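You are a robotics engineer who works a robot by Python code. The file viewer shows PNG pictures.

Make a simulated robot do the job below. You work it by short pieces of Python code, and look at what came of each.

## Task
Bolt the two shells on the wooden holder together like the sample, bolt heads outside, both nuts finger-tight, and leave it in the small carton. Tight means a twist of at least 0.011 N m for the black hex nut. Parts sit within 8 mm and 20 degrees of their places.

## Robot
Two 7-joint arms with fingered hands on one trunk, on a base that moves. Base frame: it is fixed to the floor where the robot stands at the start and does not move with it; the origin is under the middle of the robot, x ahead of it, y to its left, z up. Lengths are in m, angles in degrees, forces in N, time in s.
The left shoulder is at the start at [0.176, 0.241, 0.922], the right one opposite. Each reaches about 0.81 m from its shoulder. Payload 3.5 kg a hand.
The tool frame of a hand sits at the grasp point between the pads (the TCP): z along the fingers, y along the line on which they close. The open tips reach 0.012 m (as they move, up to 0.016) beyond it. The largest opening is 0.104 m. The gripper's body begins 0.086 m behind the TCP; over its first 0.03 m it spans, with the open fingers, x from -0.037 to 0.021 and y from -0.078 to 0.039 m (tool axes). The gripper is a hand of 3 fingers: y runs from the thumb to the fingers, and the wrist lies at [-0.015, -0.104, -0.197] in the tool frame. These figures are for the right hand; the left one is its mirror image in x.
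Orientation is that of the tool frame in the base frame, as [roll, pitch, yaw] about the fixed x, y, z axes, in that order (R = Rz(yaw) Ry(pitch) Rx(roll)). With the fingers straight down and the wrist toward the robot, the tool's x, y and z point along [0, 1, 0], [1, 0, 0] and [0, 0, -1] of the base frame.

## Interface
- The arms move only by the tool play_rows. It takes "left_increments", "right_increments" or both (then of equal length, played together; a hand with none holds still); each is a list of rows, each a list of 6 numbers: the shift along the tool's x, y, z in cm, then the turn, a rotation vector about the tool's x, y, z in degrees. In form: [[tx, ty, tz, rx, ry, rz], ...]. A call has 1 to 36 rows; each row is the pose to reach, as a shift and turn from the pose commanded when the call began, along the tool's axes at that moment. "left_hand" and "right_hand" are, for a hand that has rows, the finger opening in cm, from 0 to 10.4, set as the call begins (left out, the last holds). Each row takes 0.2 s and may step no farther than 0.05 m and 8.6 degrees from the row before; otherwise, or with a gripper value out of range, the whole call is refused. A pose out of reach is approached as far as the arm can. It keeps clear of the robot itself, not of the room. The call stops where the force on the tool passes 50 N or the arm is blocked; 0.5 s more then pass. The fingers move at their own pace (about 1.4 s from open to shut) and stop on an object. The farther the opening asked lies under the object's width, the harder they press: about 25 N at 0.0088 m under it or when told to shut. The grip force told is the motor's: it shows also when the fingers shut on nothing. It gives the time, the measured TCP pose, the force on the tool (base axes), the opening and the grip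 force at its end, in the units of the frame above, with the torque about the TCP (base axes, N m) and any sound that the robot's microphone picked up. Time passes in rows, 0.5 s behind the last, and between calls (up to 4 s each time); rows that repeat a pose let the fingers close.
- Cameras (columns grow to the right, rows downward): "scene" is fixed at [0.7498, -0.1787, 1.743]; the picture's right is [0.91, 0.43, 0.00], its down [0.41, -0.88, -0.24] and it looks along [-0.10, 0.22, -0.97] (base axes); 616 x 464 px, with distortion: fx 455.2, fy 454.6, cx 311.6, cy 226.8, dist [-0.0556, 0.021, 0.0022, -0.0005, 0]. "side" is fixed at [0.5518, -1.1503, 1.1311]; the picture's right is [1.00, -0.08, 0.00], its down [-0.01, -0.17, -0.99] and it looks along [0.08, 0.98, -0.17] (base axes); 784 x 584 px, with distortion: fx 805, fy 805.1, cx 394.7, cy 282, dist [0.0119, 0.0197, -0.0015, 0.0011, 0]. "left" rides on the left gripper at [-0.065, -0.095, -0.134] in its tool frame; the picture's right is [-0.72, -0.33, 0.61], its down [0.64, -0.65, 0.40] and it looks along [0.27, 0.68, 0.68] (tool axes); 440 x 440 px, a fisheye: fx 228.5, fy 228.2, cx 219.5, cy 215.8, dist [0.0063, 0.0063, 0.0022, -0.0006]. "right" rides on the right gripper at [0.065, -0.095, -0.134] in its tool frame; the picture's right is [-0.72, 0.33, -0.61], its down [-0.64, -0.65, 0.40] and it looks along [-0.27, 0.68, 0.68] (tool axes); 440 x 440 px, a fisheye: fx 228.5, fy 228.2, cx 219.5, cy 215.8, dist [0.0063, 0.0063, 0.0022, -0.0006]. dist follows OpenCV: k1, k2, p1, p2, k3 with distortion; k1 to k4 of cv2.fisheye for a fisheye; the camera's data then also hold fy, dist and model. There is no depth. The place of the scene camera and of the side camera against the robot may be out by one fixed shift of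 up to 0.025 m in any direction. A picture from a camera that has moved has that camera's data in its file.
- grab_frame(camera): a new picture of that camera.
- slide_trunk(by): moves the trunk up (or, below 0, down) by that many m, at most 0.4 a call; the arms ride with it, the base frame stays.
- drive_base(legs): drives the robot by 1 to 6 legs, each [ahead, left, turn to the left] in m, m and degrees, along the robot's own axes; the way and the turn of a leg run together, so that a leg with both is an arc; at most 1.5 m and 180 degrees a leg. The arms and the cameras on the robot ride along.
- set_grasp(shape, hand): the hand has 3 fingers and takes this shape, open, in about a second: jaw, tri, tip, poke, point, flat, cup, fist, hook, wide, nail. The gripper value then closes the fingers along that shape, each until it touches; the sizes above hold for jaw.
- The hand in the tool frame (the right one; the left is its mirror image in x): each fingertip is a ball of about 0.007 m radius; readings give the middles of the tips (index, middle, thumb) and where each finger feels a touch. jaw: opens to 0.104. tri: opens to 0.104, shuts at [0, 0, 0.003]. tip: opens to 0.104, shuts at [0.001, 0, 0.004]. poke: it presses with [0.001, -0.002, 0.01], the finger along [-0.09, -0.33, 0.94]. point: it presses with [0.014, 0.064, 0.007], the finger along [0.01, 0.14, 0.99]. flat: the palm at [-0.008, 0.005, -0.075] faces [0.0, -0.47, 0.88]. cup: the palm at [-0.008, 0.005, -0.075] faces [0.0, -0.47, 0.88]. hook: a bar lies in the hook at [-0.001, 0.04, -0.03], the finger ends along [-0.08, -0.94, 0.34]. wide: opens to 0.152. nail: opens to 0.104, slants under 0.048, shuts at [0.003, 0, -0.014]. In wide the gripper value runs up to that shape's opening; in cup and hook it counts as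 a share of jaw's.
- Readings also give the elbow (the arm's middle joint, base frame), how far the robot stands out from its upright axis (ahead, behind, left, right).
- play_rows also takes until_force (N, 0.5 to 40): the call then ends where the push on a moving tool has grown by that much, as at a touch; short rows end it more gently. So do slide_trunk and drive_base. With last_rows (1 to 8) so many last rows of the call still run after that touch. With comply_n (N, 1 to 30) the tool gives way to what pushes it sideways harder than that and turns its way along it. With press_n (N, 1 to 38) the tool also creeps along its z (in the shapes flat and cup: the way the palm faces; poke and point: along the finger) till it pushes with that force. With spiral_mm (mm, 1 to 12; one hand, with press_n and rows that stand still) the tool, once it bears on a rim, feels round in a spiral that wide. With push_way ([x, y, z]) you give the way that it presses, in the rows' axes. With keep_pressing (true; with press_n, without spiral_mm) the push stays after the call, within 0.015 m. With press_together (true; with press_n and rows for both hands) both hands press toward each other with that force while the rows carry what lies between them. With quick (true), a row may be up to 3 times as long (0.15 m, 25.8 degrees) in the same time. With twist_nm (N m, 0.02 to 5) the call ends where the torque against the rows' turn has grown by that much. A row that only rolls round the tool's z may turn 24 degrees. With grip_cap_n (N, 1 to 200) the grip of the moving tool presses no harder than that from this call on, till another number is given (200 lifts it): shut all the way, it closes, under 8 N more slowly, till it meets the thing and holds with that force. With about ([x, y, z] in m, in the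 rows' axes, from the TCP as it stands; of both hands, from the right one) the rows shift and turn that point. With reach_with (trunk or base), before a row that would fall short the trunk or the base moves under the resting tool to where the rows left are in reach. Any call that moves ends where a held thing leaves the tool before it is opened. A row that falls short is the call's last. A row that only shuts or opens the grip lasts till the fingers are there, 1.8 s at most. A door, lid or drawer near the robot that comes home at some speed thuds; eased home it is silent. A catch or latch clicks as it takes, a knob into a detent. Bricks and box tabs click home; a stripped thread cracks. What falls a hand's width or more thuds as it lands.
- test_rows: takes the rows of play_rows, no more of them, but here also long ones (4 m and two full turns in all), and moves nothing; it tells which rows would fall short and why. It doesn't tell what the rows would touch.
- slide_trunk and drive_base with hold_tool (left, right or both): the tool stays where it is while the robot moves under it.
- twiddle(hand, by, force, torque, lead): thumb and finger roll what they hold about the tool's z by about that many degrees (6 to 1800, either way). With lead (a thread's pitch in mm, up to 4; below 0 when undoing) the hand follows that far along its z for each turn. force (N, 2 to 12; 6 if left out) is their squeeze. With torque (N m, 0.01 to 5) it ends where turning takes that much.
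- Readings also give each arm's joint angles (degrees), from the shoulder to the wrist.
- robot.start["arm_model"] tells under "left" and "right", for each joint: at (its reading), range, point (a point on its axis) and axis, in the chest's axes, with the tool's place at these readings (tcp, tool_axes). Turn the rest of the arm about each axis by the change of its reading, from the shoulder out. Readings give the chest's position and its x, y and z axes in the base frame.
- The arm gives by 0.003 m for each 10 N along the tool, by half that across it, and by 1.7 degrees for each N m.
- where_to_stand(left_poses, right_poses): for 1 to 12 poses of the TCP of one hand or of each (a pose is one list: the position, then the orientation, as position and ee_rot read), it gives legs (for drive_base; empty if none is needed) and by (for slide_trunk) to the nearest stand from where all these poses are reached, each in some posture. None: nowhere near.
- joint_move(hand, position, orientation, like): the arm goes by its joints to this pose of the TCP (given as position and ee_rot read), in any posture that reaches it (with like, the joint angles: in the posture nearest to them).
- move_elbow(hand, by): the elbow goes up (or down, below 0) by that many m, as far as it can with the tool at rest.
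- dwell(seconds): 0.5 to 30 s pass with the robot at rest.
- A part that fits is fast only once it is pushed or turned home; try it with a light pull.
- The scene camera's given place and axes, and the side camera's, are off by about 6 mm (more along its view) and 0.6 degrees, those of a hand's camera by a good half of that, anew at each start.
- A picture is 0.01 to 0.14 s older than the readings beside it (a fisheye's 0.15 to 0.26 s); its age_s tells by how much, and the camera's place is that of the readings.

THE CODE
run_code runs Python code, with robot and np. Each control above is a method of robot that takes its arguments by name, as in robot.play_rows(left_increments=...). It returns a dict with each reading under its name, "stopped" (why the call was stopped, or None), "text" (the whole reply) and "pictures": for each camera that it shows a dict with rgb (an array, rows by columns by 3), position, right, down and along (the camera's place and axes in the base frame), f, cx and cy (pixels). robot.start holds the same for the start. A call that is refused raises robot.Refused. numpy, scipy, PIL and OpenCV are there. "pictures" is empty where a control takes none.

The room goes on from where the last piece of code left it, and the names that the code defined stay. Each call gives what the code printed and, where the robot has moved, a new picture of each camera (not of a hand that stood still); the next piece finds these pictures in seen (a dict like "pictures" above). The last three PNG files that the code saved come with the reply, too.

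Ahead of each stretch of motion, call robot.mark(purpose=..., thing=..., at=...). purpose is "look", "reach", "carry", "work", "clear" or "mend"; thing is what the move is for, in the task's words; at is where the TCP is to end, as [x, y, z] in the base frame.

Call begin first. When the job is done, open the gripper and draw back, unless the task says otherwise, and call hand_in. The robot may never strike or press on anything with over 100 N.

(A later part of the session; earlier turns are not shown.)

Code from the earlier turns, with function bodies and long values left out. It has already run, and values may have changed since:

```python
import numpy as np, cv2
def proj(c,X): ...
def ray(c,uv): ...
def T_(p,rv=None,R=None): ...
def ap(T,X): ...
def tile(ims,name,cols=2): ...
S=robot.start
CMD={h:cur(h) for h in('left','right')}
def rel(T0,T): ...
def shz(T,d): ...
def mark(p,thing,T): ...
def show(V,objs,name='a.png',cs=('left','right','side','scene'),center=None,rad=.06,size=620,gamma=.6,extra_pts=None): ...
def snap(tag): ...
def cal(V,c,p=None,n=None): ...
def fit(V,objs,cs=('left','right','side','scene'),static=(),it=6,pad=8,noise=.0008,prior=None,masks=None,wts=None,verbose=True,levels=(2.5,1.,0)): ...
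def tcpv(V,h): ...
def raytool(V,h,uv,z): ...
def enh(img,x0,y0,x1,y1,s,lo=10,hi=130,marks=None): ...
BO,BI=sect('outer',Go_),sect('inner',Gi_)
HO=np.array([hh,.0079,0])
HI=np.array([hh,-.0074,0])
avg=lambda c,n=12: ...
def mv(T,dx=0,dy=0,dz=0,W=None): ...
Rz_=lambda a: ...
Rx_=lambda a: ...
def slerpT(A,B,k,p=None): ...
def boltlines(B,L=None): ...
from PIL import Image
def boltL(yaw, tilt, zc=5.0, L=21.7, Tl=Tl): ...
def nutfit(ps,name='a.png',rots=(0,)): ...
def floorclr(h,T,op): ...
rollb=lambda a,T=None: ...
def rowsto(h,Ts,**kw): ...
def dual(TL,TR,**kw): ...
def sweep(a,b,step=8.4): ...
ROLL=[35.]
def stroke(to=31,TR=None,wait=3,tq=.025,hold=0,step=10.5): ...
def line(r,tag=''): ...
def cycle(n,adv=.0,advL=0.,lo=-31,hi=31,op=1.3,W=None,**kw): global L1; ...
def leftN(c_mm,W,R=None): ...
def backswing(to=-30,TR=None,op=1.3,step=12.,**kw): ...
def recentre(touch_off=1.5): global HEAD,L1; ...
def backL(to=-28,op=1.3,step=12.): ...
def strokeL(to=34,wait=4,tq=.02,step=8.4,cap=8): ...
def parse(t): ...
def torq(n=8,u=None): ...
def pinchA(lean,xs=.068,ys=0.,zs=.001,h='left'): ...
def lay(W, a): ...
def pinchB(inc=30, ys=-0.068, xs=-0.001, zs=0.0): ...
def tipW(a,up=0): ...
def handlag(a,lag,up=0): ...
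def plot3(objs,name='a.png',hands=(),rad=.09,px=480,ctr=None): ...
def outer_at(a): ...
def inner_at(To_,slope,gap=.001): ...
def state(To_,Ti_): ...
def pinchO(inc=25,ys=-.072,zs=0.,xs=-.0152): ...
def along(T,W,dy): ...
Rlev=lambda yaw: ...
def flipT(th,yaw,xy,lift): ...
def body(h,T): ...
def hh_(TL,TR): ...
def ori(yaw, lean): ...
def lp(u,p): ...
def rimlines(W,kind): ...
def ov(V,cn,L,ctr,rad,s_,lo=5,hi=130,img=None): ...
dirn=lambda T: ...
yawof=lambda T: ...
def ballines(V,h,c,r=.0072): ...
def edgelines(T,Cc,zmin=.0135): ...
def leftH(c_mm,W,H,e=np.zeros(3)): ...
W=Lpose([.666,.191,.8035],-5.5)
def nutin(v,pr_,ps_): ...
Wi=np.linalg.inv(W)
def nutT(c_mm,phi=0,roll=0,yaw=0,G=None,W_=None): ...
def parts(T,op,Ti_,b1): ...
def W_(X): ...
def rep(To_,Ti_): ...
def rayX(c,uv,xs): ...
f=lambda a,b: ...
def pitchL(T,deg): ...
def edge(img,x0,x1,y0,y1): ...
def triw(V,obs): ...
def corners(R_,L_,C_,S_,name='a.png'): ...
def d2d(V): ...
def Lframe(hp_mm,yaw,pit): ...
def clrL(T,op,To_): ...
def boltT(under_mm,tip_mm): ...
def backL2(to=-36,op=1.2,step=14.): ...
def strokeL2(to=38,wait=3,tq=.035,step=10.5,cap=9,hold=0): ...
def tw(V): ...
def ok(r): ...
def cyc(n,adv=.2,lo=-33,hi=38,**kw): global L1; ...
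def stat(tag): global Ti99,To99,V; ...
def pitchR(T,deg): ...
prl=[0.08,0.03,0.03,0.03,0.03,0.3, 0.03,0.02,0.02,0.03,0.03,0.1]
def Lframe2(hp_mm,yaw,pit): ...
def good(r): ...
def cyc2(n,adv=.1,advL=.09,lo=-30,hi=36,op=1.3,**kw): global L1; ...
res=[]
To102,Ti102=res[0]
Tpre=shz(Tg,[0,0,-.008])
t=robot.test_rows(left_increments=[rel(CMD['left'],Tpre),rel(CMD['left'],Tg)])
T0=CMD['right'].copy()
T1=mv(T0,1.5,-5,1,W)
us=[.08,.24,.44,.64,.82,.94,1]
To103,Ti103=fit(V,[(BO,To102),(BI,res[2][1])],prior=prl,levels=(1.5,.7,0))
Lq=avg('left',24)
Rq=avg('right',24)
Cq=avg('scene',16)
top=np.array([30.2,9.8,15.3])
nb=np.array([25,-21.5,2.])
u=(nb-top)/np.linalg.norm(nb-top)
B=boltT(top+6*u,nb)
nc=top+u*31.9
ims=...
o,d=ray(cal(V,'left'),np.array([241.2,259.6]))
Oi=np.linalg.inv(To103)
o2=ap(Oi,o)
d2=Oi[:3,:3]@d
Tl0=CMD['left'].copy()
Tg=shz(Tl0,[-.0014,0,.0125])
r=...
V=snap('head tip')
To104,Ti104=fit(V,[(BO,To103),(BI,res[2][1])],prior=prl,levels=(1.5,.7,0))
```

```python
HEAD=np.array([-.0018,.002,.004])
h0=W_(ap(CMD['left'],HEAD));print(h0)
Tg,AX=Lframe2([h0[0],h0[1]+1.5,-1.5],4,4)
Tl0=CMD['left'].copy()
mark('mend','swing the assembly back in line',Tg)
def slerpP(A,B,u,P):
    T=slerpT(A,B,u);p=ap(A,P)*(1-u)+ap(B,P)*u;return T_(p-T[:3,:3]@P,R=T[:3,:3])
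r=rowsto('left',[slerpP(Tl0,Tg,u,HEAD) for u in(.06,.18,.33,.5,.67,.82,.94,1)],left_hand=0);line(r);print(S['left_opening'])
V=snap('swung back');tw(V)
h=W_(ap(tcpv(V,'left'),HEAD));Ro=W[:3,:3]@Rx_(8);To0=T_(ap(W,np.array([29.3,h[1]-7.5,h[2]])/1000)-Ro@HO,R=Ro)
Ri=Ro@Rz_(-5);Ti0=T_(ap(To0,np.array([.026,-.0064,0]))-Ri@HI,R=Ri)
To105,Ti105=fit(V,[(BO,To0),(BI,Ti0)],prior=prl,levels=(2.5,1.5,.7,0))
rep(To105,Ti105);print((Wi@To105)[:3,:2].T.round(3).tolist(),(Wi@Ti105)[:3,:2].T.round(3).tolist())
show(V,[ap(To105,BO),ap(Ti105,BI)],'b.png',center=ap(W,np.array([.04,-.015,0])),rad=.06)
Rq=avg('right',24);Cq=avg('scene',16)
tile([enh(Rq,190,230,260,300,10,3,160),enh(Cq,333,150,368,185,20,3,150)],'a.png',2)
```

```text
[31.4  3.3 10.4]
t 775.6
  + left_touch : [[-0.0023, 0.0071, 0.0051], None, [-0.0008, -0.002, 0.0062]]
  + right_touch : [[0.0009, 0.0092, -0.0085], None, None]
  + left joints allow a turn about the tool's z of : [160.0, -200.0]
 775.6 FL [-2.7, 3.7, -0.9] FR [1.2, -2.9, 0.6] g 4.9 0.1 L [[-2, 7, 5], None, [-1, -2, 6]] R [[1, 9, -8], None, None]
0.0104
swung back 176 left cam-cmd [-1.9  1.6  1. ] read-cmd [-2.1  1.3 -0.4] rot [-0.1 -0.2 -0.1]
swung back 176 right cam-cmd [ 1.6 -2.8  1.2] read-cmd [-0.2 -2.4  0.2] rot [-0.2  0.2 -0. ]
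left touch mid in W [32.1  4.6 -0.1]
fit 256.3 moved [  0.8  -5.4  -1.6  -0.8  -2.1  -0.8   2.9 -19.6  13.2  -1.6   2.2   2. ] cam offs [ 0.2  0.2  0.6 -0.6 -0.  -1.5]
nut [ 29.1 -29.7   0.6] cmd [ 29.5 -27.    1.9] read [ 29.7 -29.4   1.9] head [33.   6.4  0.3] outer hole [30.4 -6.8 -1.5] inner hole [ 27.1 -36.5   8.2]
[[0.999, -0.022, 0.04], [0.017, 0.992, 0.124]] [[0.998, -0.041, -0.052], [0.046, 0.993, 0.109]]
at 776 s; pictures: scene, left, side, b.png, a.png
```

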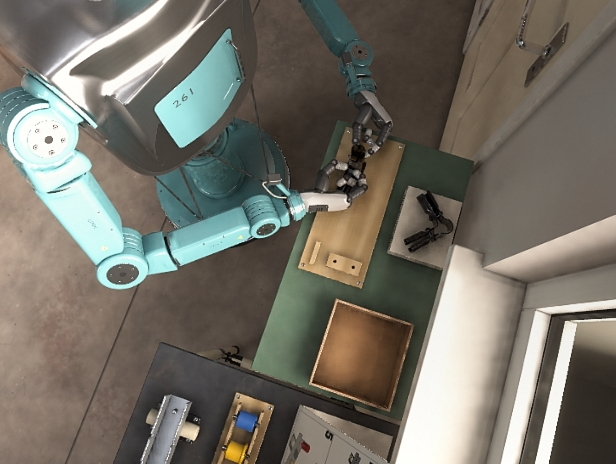

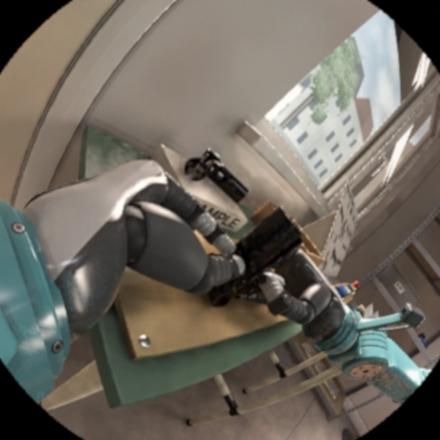

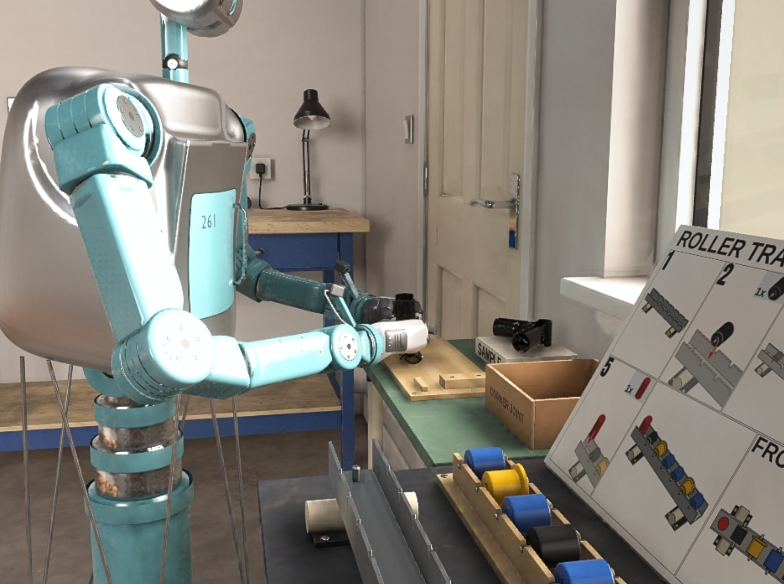

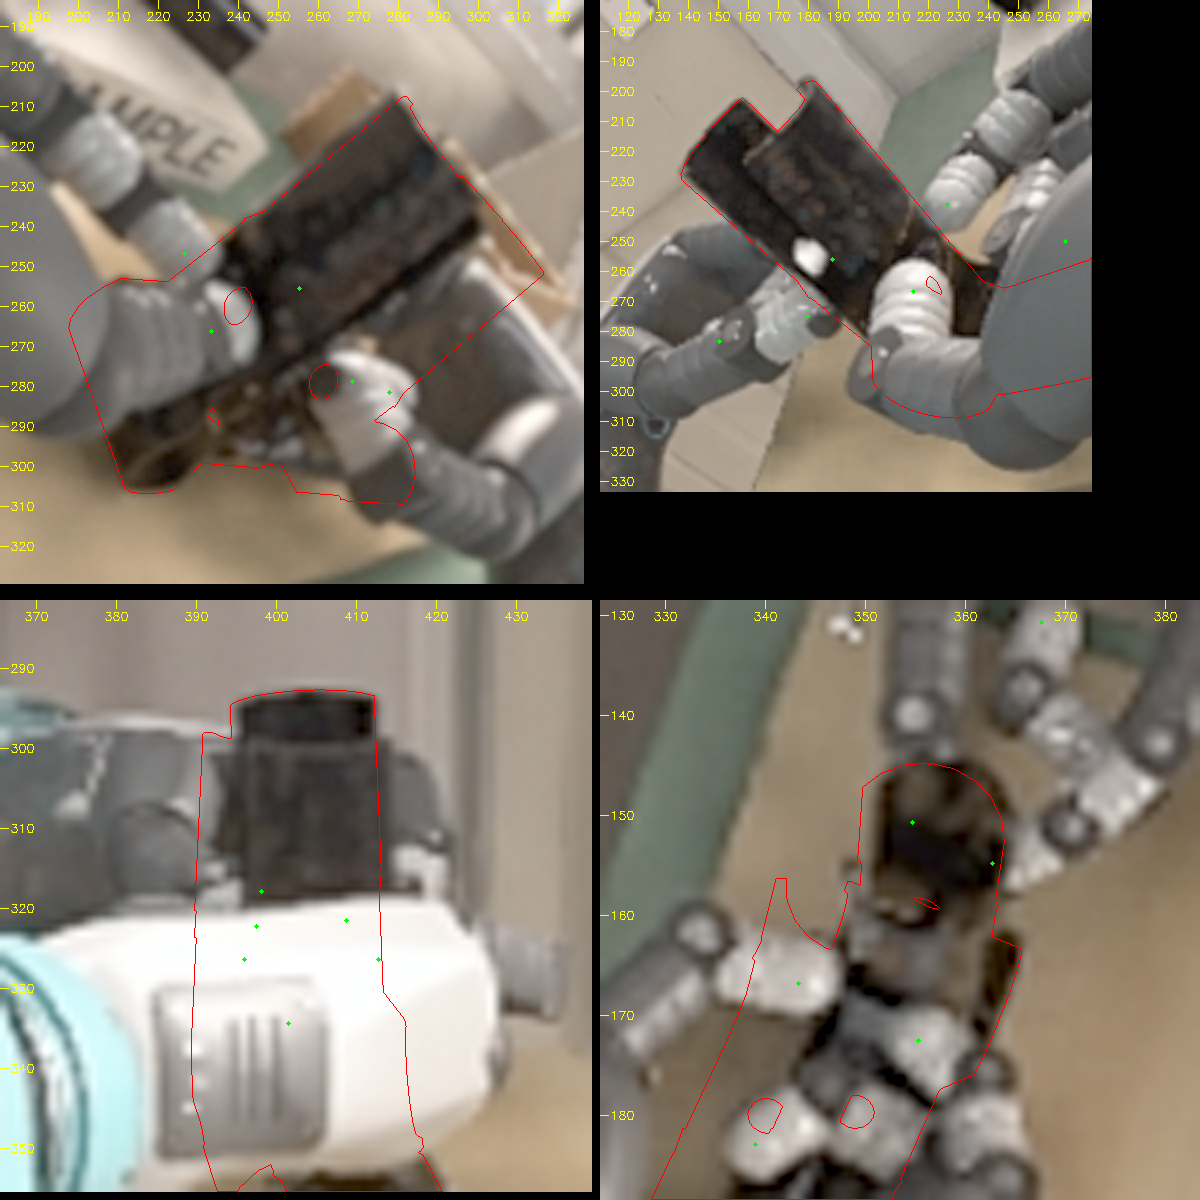

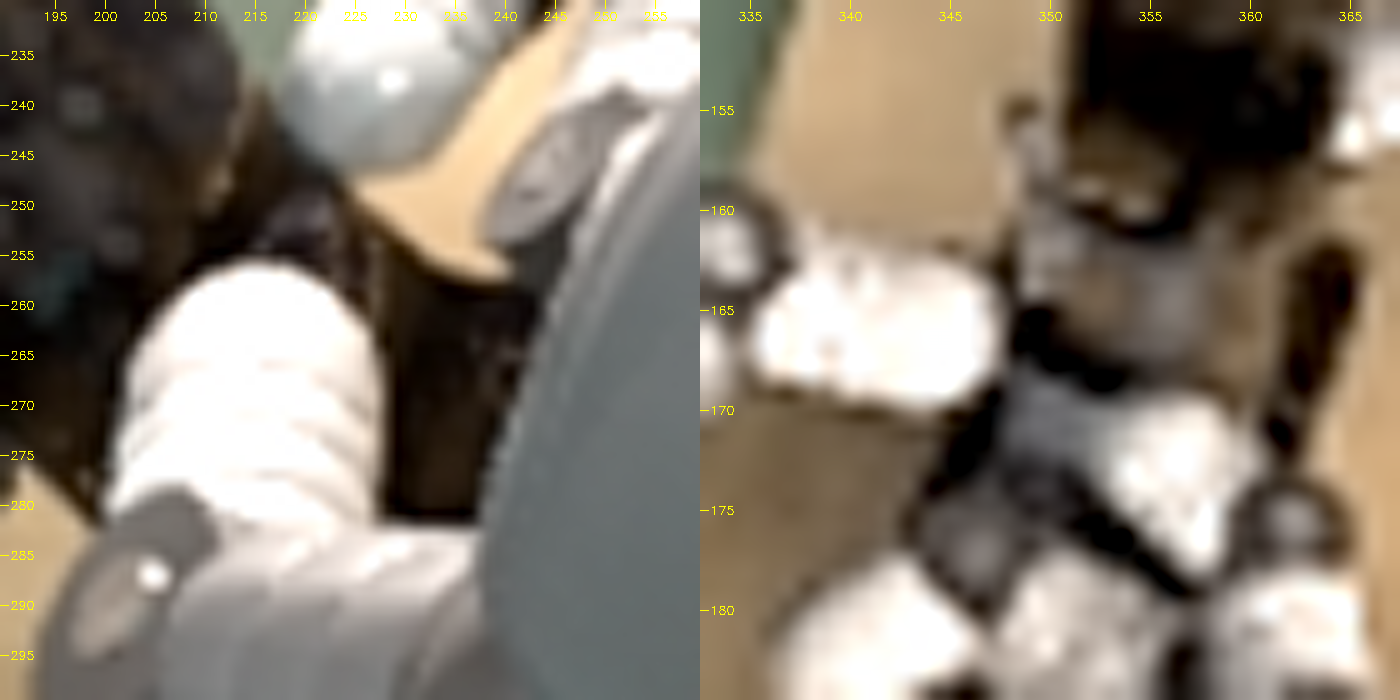

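```python
Rq=avg('right',48)
ims=[]
top=np.array([32.1,4.8,-.1])
for nc in([27.2,-26.5,-4.],[27.2,-28.5,-4.]):
    nc=np.array(nc);u=(nc-top)/np.linalg.norm(nc-top);B=boltT(top+6*u,nc)
    ims+=ov(V,'right',boltlines(B,np.linalg.norm(nc-top)-8.5),ap(W,np.array([27.2,-27.5,-4])/1000),18,18,3,110,img=Rq)
tile(ims,'a.png',2)
print(W_(ap(tcpv(V,'right'),np.array(S['right_touch'][0]))),W_(ap(tcpv(V,'right'),np.array(S['right_fingertips']))))
```

```text
[ 29.  -30.8 -10. ] [[ 31.2 -35.3 -14.9]
 [ 25.8 -71.1   3.5]
 [ 31.6 -37.3  12.9]]
at 776 s; pictures: a.png
```

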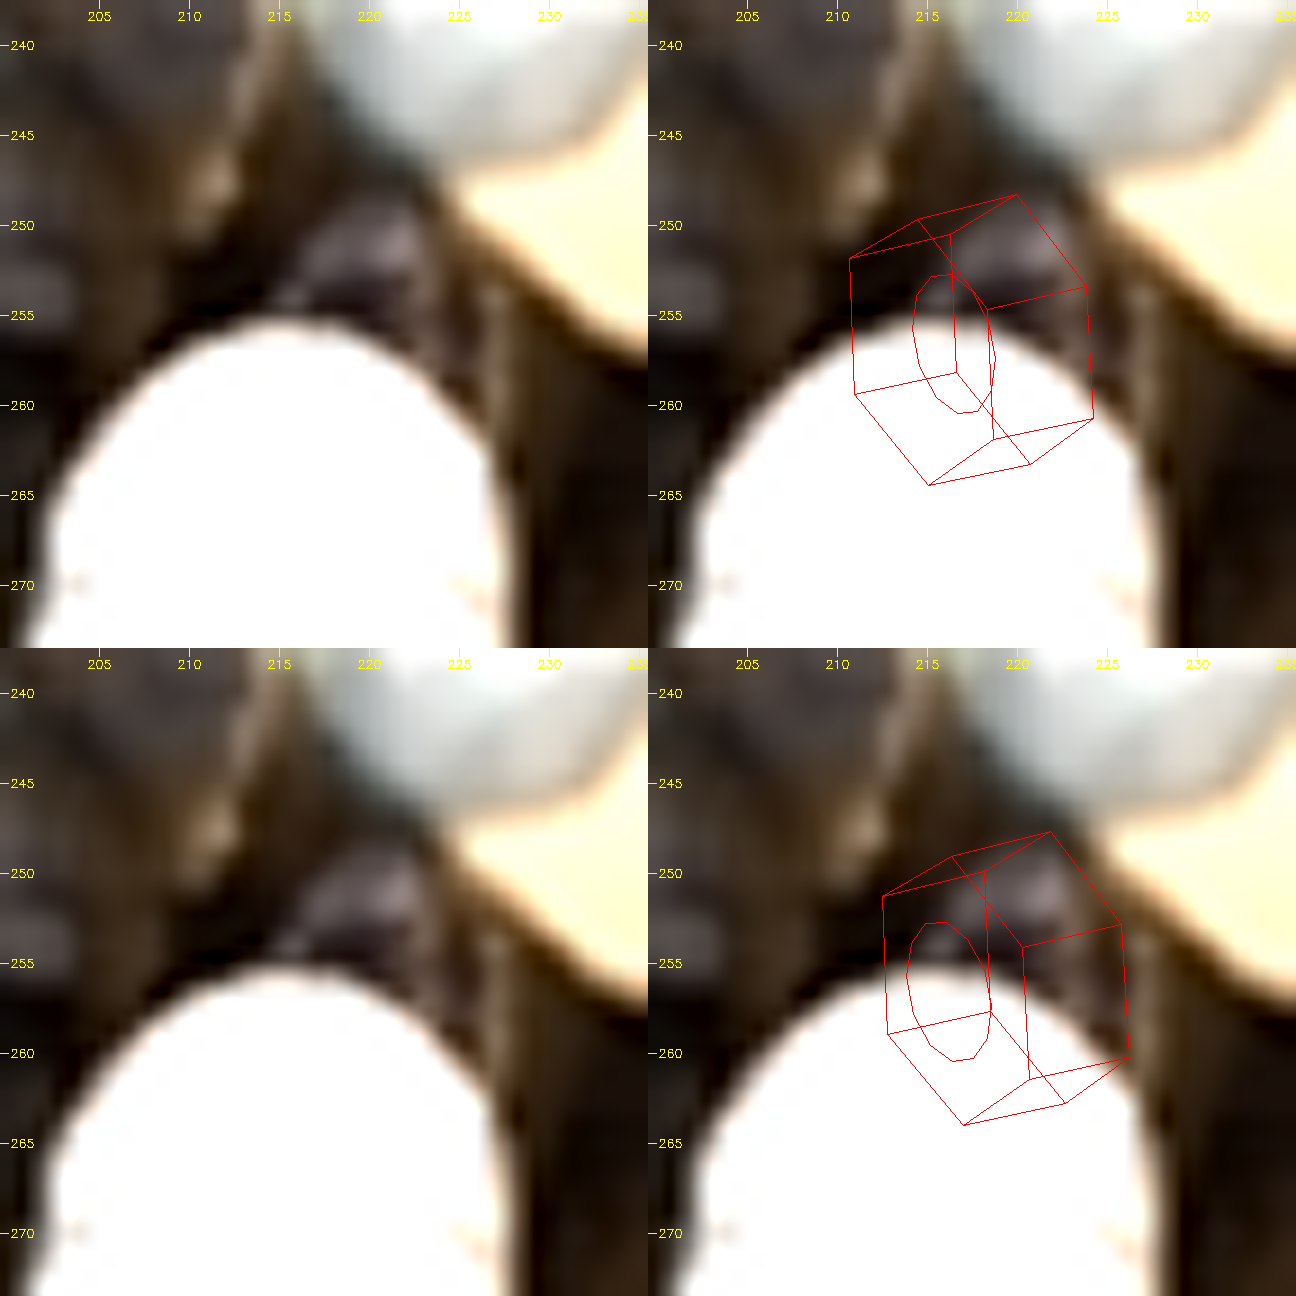

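```python
T0=CMD['right'].copy();Ta=mv(T0,-1.2,-.8,-3.5,W);T1=mv(T0,-2.8,.8,-6.3,W)
mark('reach','nut 2',T1)
r=rowsto('right',[slerpT(T0,Ta,.5),Ta,slerpT(Ta,T1,.6),T1]);line(r)
V=snap('at nut');rep(To105,Ti105);Rq=avg('right',24)
Image.fromarray(enh(Rq,196,232,244,280,14,3,130)).save('a.png')
```

```text
t 776.9
  + left_touch : [[-0.001, 0.0063, 0.0062], None, [-0.0002, -0.0017, 0.0067]]
  + right_touch : [None, [-0.0128, 0.0017, -0.0243], [0.0085, -0.0104, -0.0092]]
  + right joints allow a turn about the tool's z of : [180.0, -90.0]
 776.9 FL [0.7, 1.3, 0.8] FR [0.2, -1.0, 1.4] g 4.5 0.2 L [[-1, 6, 6], None, [0, -2, 7]] R [None, [-13, 2, -24], [8, -10, -9]]
at nut 177 left cam-cmd [-0.9  1.3 -0.4] read-cmd [-1.8  0.9 -0.2] rot [-0.1 -0.2 -0.1]
at nut 177 right cam-cmd [-0.5 -1.  -0.2] read-cmd [-0.7 -1.3 -0.8] rot [-0.1  0.1  0. ]
nut [ 26.6 -27.3  -4. ] cmd [ 26.7 -26.2  -4.4] read [ 25.9 -27.6  -3.9] head [31.   6.  -0.4] outer hole [30.4 -6.8 -1.5] inner hole [ 27.1 -36.5   8.2]
at 777 s; pictures: scene, right, side, a.png
```

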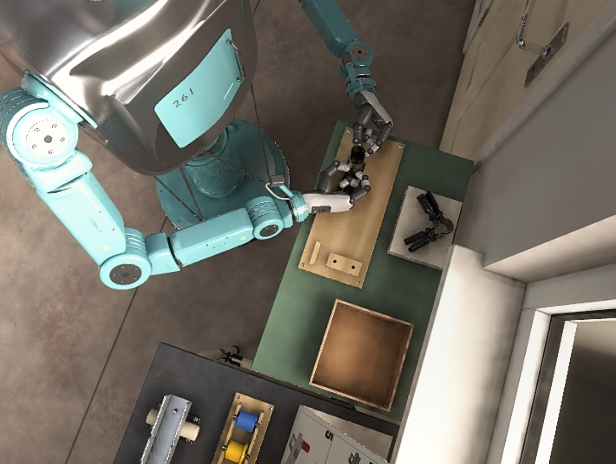

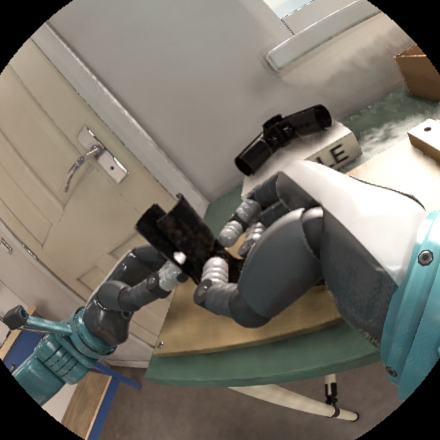

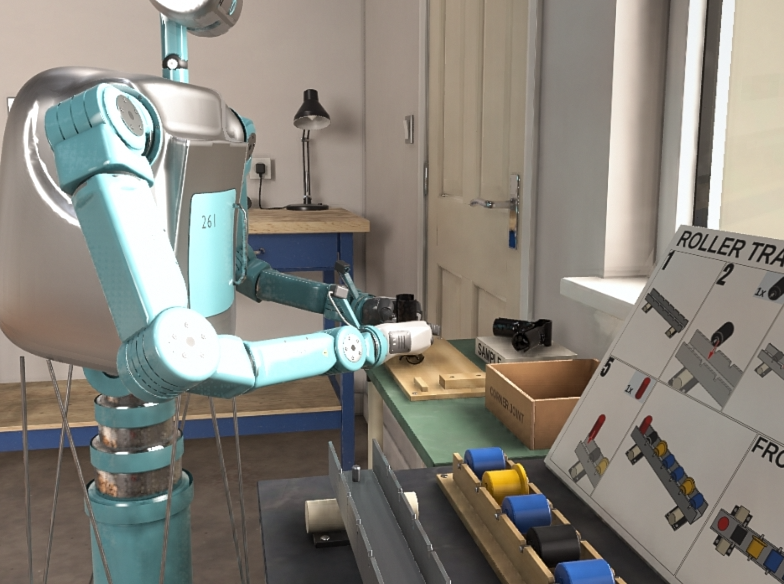

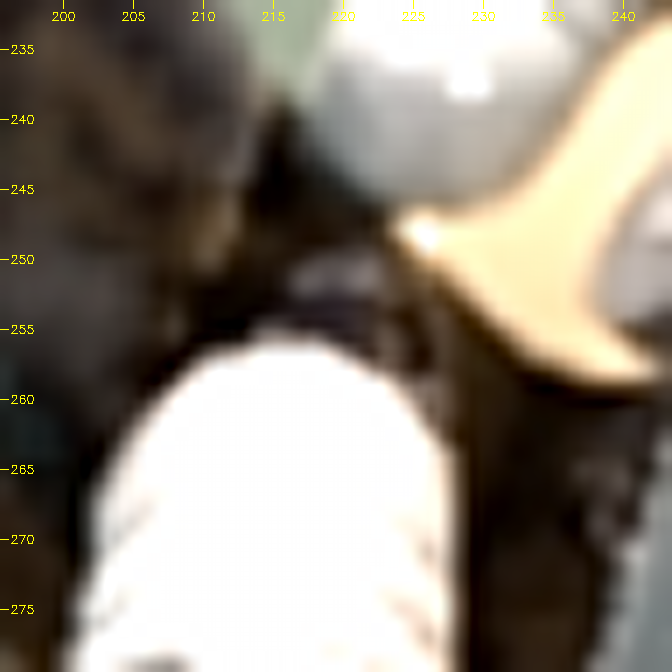

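```python
T1=mv(CMD['right'],.8,0,0,W)
r=rowsto('right',[T1]*4,right_hand=0,grip_cap_n=9);line(r);print(S['right_opening'])
V=snap('right shut');tw(V);d2d(V)
```

```text
t 778.5
  + left_mean force : [-0.26, 1.64, 0.29]
  + left_touch : [None, None, [0.0002, -0.0002, 0.0065]]
  + right_mean force : [0.37, -1.38, 0.07]
  + right_touch : [[0.0013, 0.0034, -0.0118], None, [0.0031, -0.0081, -0.013]]
  + right joints allow a turn about the tool's z of : [180.0, -90.0]
 778.5 FL [-0.26, 1.64, 0.29] FR [0.37, -1.38, 0.07] g 4.1 4.0 L [None, None, [0, 0, 6]] R [[1, 3, -12], None, [3, -8, -13]]
0.0067
right shut 178 left cam-cmd [-1.   1.2 -0.6] read-cmd [-1.9  0.8 -0.4] rot [-0.  -0.2 -0.1]
right shut 178 right cam-cmd [ 0.2 -0.4 -0.3] read-cmd [ 1.  -1.  -0.9] rot [-0.1  0.2  0.1]
right touch mid in W [ 28.9 -31.4  -3.7]
no touch
at 779 s; pictures: scene, right, side
```

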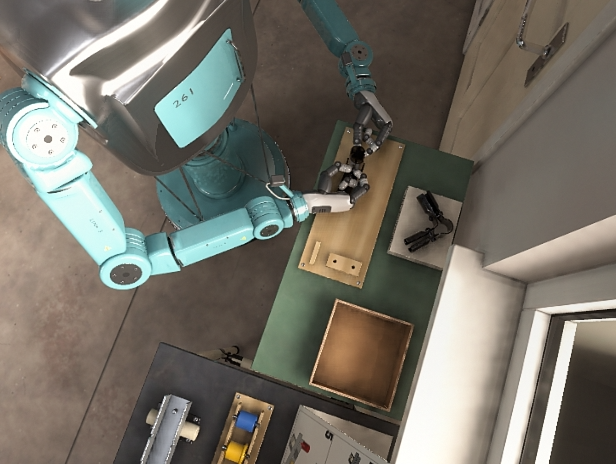

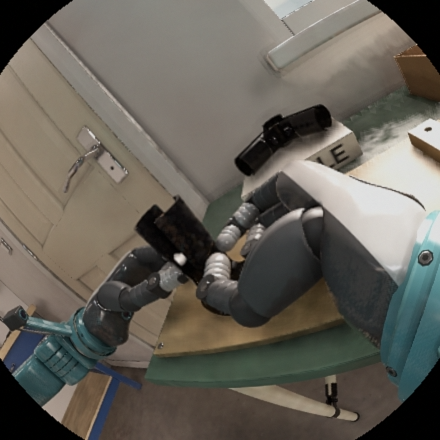

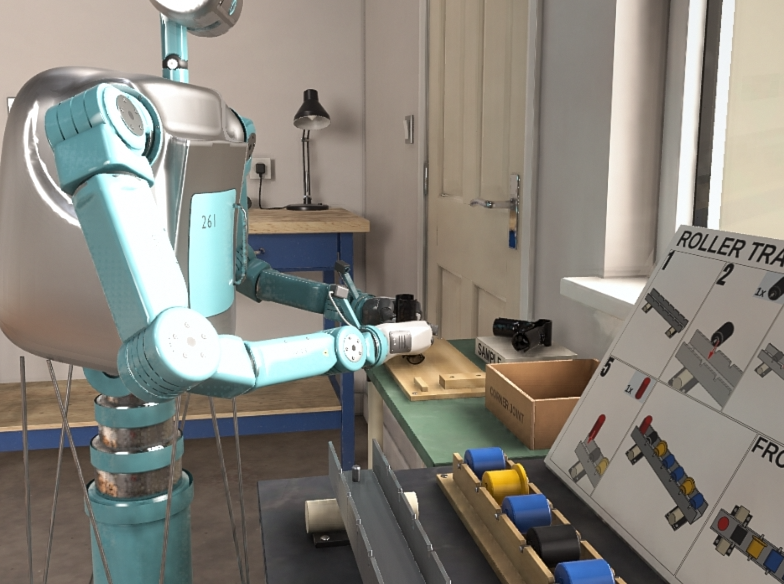

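```python
HEAD=np.array([-.0012,.0005,.0035])
L1,AX=Lframe2([30.,1.3,-1.8],5,3)
print([ (a,floorclr('left',rollb(a),16.),clrL(rollb(a),12.,To105)) for a in(-34,-28,0,28,34)])
A=sweep(0,-30,12);n=len(A);Tl0=CMD['left'].copy()
TL=[Tl0]+[mv(rollb(a),0,3*(1-(k+1)/n),0,W) for k,a in enumerate(A)]
mark('reach','head of bolt 2',TL[-1])
r=rowsto('left',TL,left_hand=1.6,quick=True);ROLL[0]=-30;line(r,'back');print(S['right_opening'])
V=snap('left back tip');tw(V);rep(To105,Ti105)
Lq=avg('left',24);Image.fromarray(enh(Lq,205,230,265,290,12,3,100)).save('a.png')
print(proj(cal(V,'left'),ap(tcpv(V,'left'),HEAD+[0,0,-.0023])))
```

```text
[(-34, 12.6, [-0.6, 0.4, 25.3]), (-28, 14.9, [-0.6, 0.4, 25.6]), (0, 29.0, [-0.7, 0.5, 28.7]), (28, 24.7, [-0.7, 0.4, 30.8]), (34, 21.3, [-0.7, 0.3, 31.1])]
t 780.5
  + left_touch : [[0.005, 0.0161, 0.0106], None, [-0.0041, -0.0131, 0.0078]]
  + right_touch : [[0.0005, 0.0041, -0.0097], None, [0.0017, -0.0064, -0.0126]]
  + left joints allow a turn about the tool's z of : [190.0, -170.0]
back 780.5 FL [1.5, 1.8, -0.2] FR [-0.7, -0.8, 0.1] g 0.0 4.1 L [[5, 16, 11], None, [-4, -13, 8]] R [[0, 4, -10], None, [2, -6, -13]]
0.0062
left back tip 179 left cam-cmd [-0.4 -0.1 -0.9] read-cmd [-1.7 -0.1  0.4] rot [-0.  -0.3  0.1]
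left back tip 179 right cam-cmd [-0.1 -0.3 -0.4] read-cmd [ 0.7 -0.9 -0.9] rot [-0.1  0.2  0.1]
left touch mid in W [26.9 -4.5 -1.9]
right touch mid in W [ 27.5 -30.3  -4.6]
nut [ 27.1 -26.5  -4.4] cmd [ 27.5 -26.2  -4.4] read [ 26.6 -27.   -5.2] head [29.1  1.1 -1.4] outer hole [30.4 -6.8 -1.5] inner hole [ 27.1 -36.5   8.2]
[[230.69403979 256.03070017]]
at 780 s; pictures: scene, left, side, a.png
```

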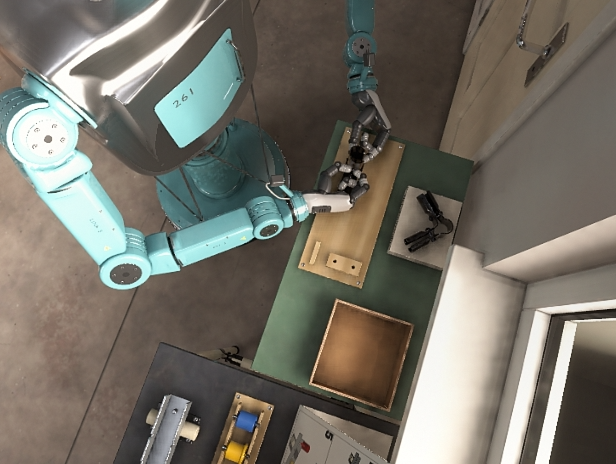

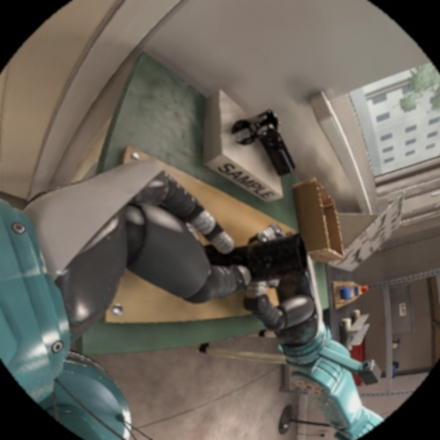

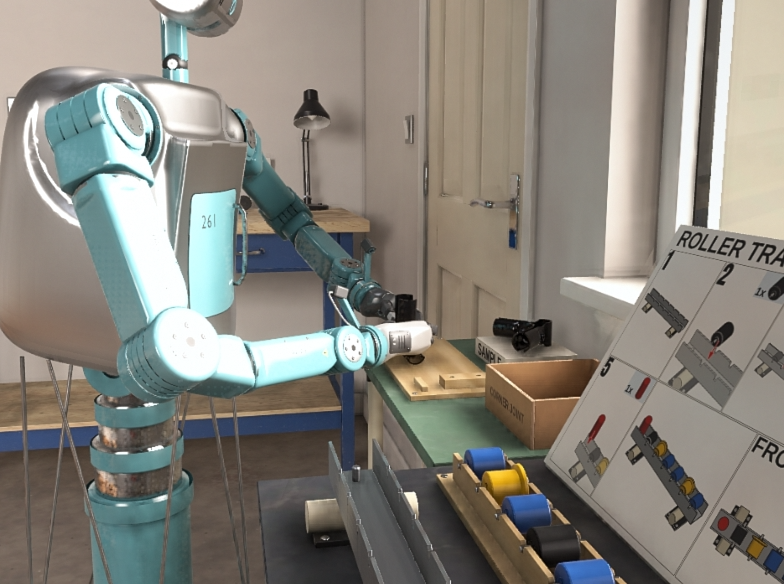

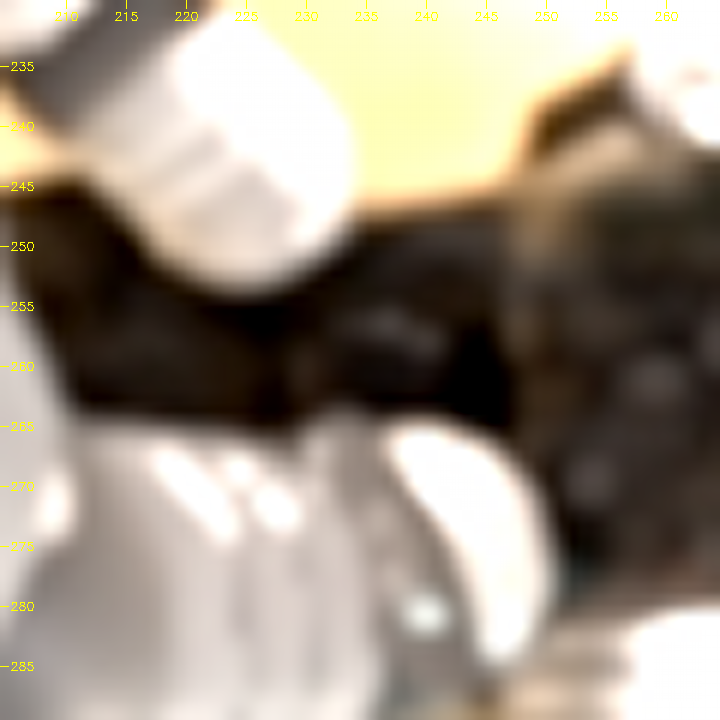

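```python
To106,Ti106=fit(V,[(BO,To105),(BI,Ti0)],prior=[0.15,.03,.03,.03,.03,.4,.15,.08,.08,.1,.1,.15],levels=(2.5,1.5,.7,0))
rep(To106,Ti106);print((Wi@To106)[:3,:2].T.round(3).tolist(),(Wi@Ti106)[:3,:2].T.round(3).tolist())
TLv=tcpv(V,'left')
for z in(0,2,4,6):
    p=raytool(V,'left',np.array([235.5,261.7]),z);print(z,p,W_(ap(TLv,p/1000)),(ap(np.linalg.inv(To106)@TLv,p/1000)*1000).round(1))
print(S['left_fingertips'],W_(ap(TLv,np.array([S['left_touch'][0],S['left_touch'][2]]))))
show(V,[ap(To106,BO),ap(Ti106,BI)],'b.png',center=ap(W,np.array([.04,-.015,0])),rad=.06)
```

```text
fit 211.4 moved [-0.5 -0.9  1.4  4.7  2.  -0.1 -0.3 -6.4  3.8 -4.6  4.4  0.1] cam offs [ 0.1  0.1 -0.3  0.1 -0.1 -0.3]
nut [ 26.8 -26.6  -4.5] cmd [ 27.5 -26.2  -4.4] read [ 26.6 -27.   -5.2] head [28.8  1.3 -1.5] outer hole [29.9 -8.   0.9] inner hole [ 25.6 -22.1  -0.5]
[[1.0, -0.017, 0.0], [0.017, 0.976, 0.217]] [[0.992, -0.076, -0.099], [0.081, 0.996, 0.047]]
0 [-3.3 -7.1  0. ] [34.5  4.1  4.3] [33.2 20.6  0.6]
2 [-2.4 -5.8  2. ] [33.   2.3  3.4] [31.7 18.5  0.2]
4 [-1.6 -4.5  4. ] [31.6  0.4  2.6] [30.3 16.5 -0.2]
6 [-0.7 -3.2  6. ] [30.1 -1.5  1.8] [28.8 14.5 -0.6]
[[0.0004, 0.0161, 0.0042], [0.0086, -0.0042, -0.0471], [-0.0005, -0.0165, 0.0028]] [[ 15.3  -4.4 -12.4]
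 [ 37.9  -4.1   8.5]]
at 780 s; pictures: b.png
```

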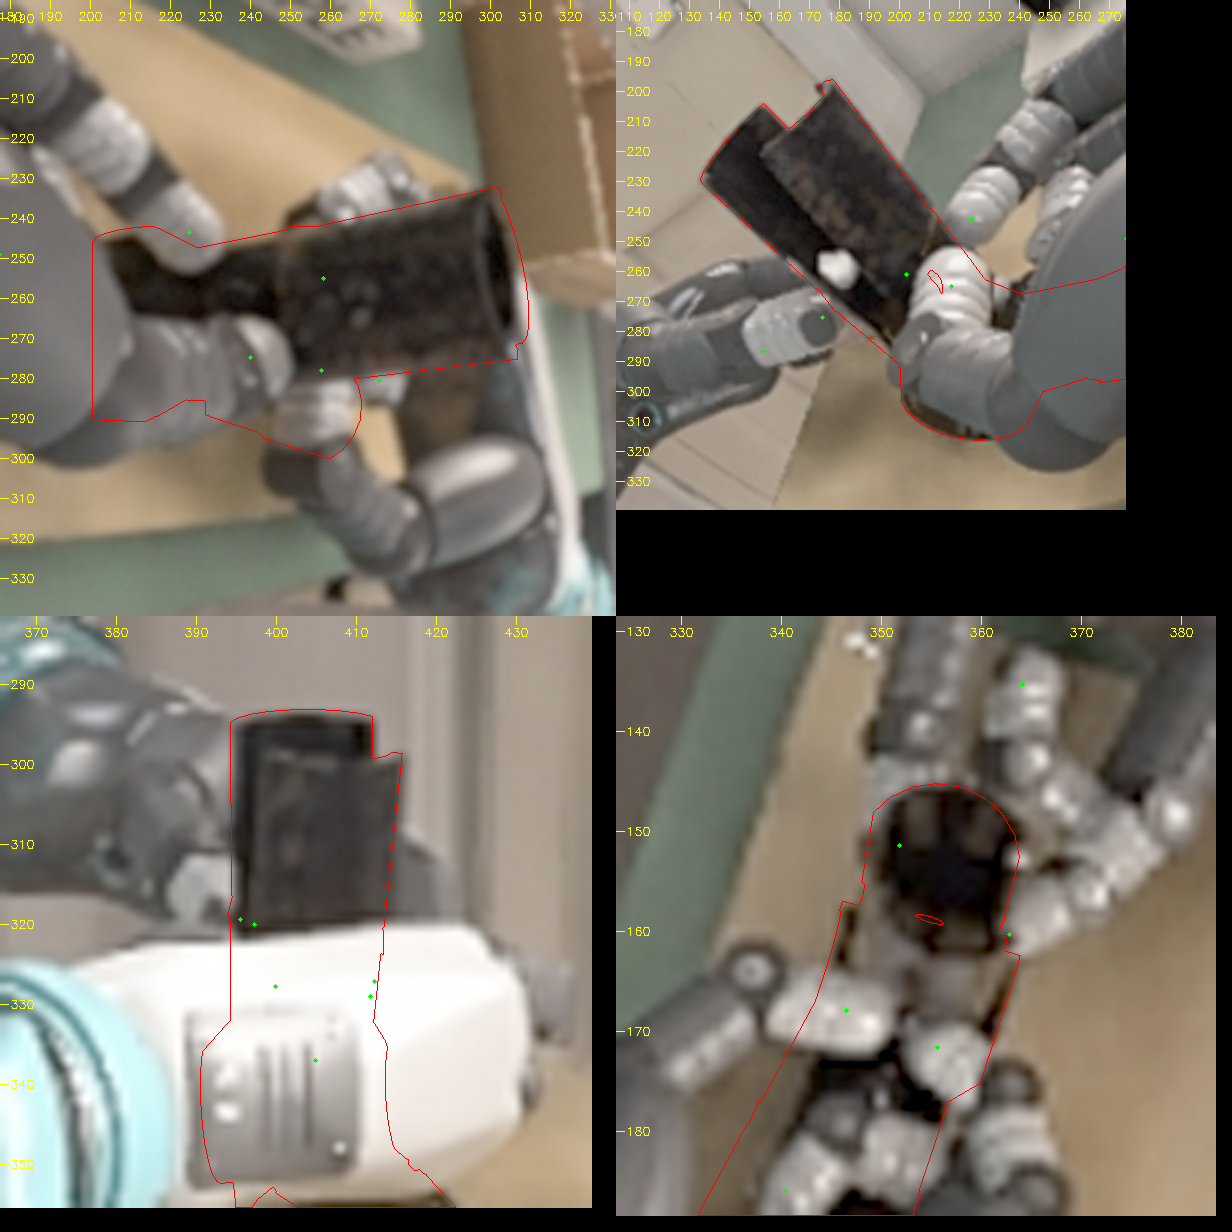

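```python
L1,AX=Lframe2([31.5,-1.2,1.3],7,3)
Tl0=CMD['left'].copy();Tg=rollb(-6);T0=CMD['right'].copy();T1=mv(T0,0,.7,2.7,W)
us=(.15,.42,.72,.92,1)
r=dual([slerpP(Tl0,Tg,u,HEAD) for u in us],[slerpT(T0,T1,u) for u in us],left_hand=1.5);ROLL[0]=-6;line(r);print(S['right_opening'])
V=snap('left level tip');tw(V)
To107,Ti107=fit(V,[(BO,To106),(BI,Ti106)],prior=[0.15,.03,.03,.03,.03,.4,.15,.08,.08,.1,.1,.15],levels=(1.5,.7,0))
rep(To107,Ti107);print((Wi@To107)[:3,:2].T.round(3).tolist(),(Wi@Ti107)[:3,:2].T.round(3).tolist())
Lq=avg('left',24);Image.fromarray(enh(Lq,205,230,265,290,12,3,100)).save('a.png')
print(proj(cal(V,'left'),ap(tcpv(V,'left'),HEAD+[0,0,-.0023])))
```

```text
782.0 FL [0.4, 2.1, -1.1] FR [0.1, -1.4, 0.4] g 0.0 6.8 L [[0, 11, 9], None, [0, -8, 4]] R [[0, 3, -9], None, [0, -6, -10]]
0.0048
left level tip 180 left cam-cmd [-1.6  3.  -0.5] read-cmd [-0.9  2.1 -0.1] rot [-0.1  0.   0.1]
left level tip 180 right cam-cmd [ 1.9 -1.2 -1.2] read-cmd [ 0.7 -0.9 -1.6] rot [-0.1  0.1  0.1]
left touch mid in W [29.3 -1.2  2.1]
right touch mid in W [ 25.  -28.9  -3.9]
fit 220.1 moved [-0.5  0.1  2.2  1.1 -0.2  0.3 -0.5 -1.1  3.7 -0.4 -0.6  1. ] cam offs [ 0.5  0.1  0.3 -1.2  0.2 -0.2]
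nut [ 26.2 -26.5  -2.5] cmd [ 27.5 -25.5  -1.7] read [ 25.9 -26.3  -2.6] head [31.4  1.8  2.6] outer hole [29.3 -8.4  3.6] inner hole [ 25.1 -23.2   3.1]
[[1.0, -0.011, 0.005], [0.01, 0.971, 0.238]] [[0.995, -0.058, -0.086], [0.062, 0.997, 0.041]]
[[230.69829605 256.04474537]]
at 782 s; pictures: scene, left, side, a.png
```

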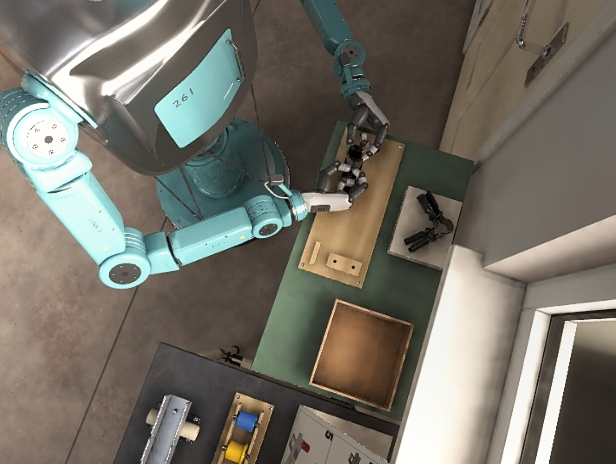

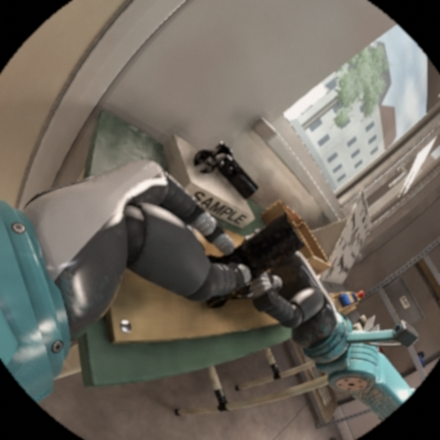

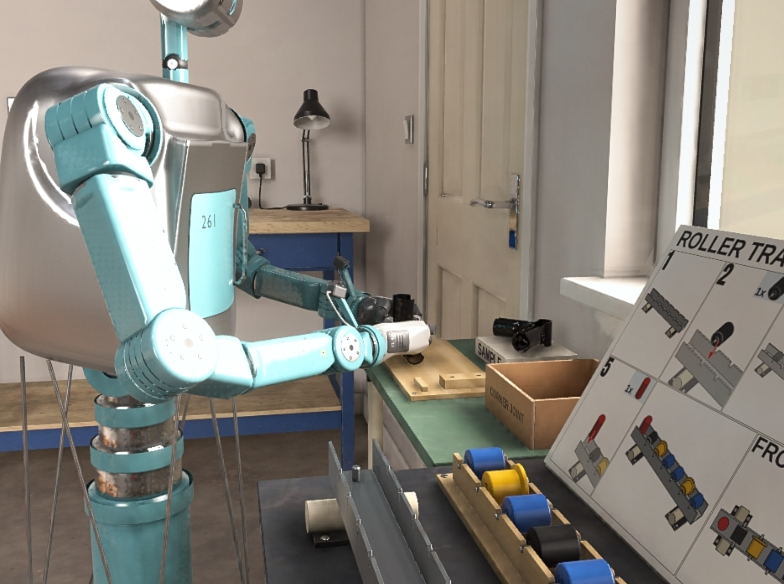

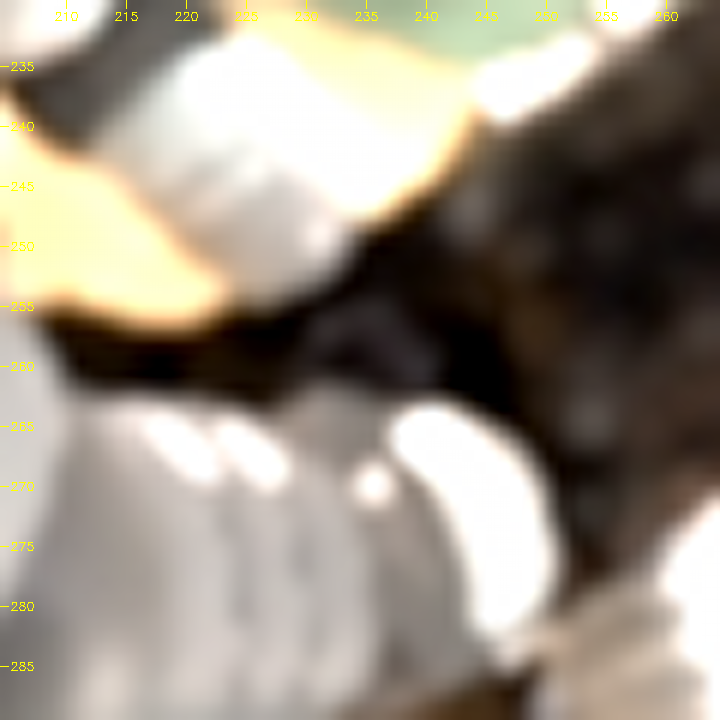

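```python
Tl0=CMD['left'].copy()
L1,AX=Lframe2([31.,-1.2,-4.5],2,3);Tg=rollb(-6)
r=rowsto('left',[Tl0]*3+[slerpP(Tl0,Tg,u,HEAD) for u in(.15,.42,.72,.92,1,1,1)],left_hand=0,grip_cap_n=10);line(r);print(S['left_opening'],S['right_opening'])
V=snap('squared tip');tw(V);d2d(V)
Ro=W[:3,:3]@Rx_(7);To0=T_(ap(W,np.array([29.3,-8,-2.5])/1000)-Ro@HO,R=Ro)
Ri=W[:3,:3]@Rx_(2)@Rz_(-5);Ti0=T_(ap(W,np.array([26,-22.5,-2])/1000)-Ri@HI,R=Ri)
prq=[0.15,.03,.03,.03,.03,.4,.15,.08,.08,.1,.1,.15]
To108,Ti108=fit(V,[(BO,To0),(BI,Ti0)],prior=prq,levels=(2.5,1.5,.7,0))
rep(To108,Ti108);print((Wi@To108)[:3,:2].T.round(3).tolist(),(Wi@Ti108)[:3,:2].T.round(3).tolist())
show(V,[ap(To108,BO),ap(Ti108,BI)],'b.png',center=ap(W,np.array([.04,-.015,0])),rad=.06)
```

```text
t 784.8
  + left_mean force : [-1.43, 3.14, 0.57]
  + left_touch : [[-0.0017, 0.0054, 0.0034], None, [-0.0022, -0.0132, 0.0091]]
  + right_mean force : [1.68, -3.25, 0.6]
  + right_touch : [[0.001, 0.0034, -0.0094], None, [0.0008, -0.0063, -0.0119]]
  + left joints allow a turn about the tool's z of : [160.0, -10.0]
 784.8 FL [-1.43, 3.14, 0.57] FR [1.68, -3.25, 0.6] g 10.0 9.5 L [[-2, 5, 3], None, [-2, -13, 9]] R [[1, 3, -9], None, [1, -6, -12]]
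0.0135 0.0052
squared tip 181 left cam-cmd [-2.3  2.1  0.3] read-cmd [-3.1  0.7  0.5] rot [ 0.   0.1 -0.1]
squared tip 181 right cam-cmd [ 1.9 -1.6 -1.2] read-cmd [ 0.2 -2.2  0.7] rot [-0.2  0.1  0.1]
left touch mid in W [32.3 -2.2  2.2]
right touch mid in W [ 26.4 -30.1  -3.7]
touch distance [ 3.8  5.5 28.3]
fit 235.8 moved [-1.1  2.1  2.2 -5.5  1.9  0.2 -0.8 -1.3  4.1 -3.6  0.8  1.6] cam offs [ 0.7 -0.4  0.2 -0.9  0.  -0.6]
nut [ 25.7 -26.9  -2.9] cmd [ 27.5 -25.5  -1.7] read [ 28.2 -27.6  -2.2] head [31.4  0.4 -2.7] outer hole [28.1 -5.9 -2.9] inner hole [ 24.5 -23.6   0.9]
[[0.999, 0.006, -0.039], [-0.005, 1.0, 0.012]] [[0.998, -0.055, -0.018], [0.054, 0.998, -0.036]]
at 785 s; pictures: scene, left, side, b.png
```

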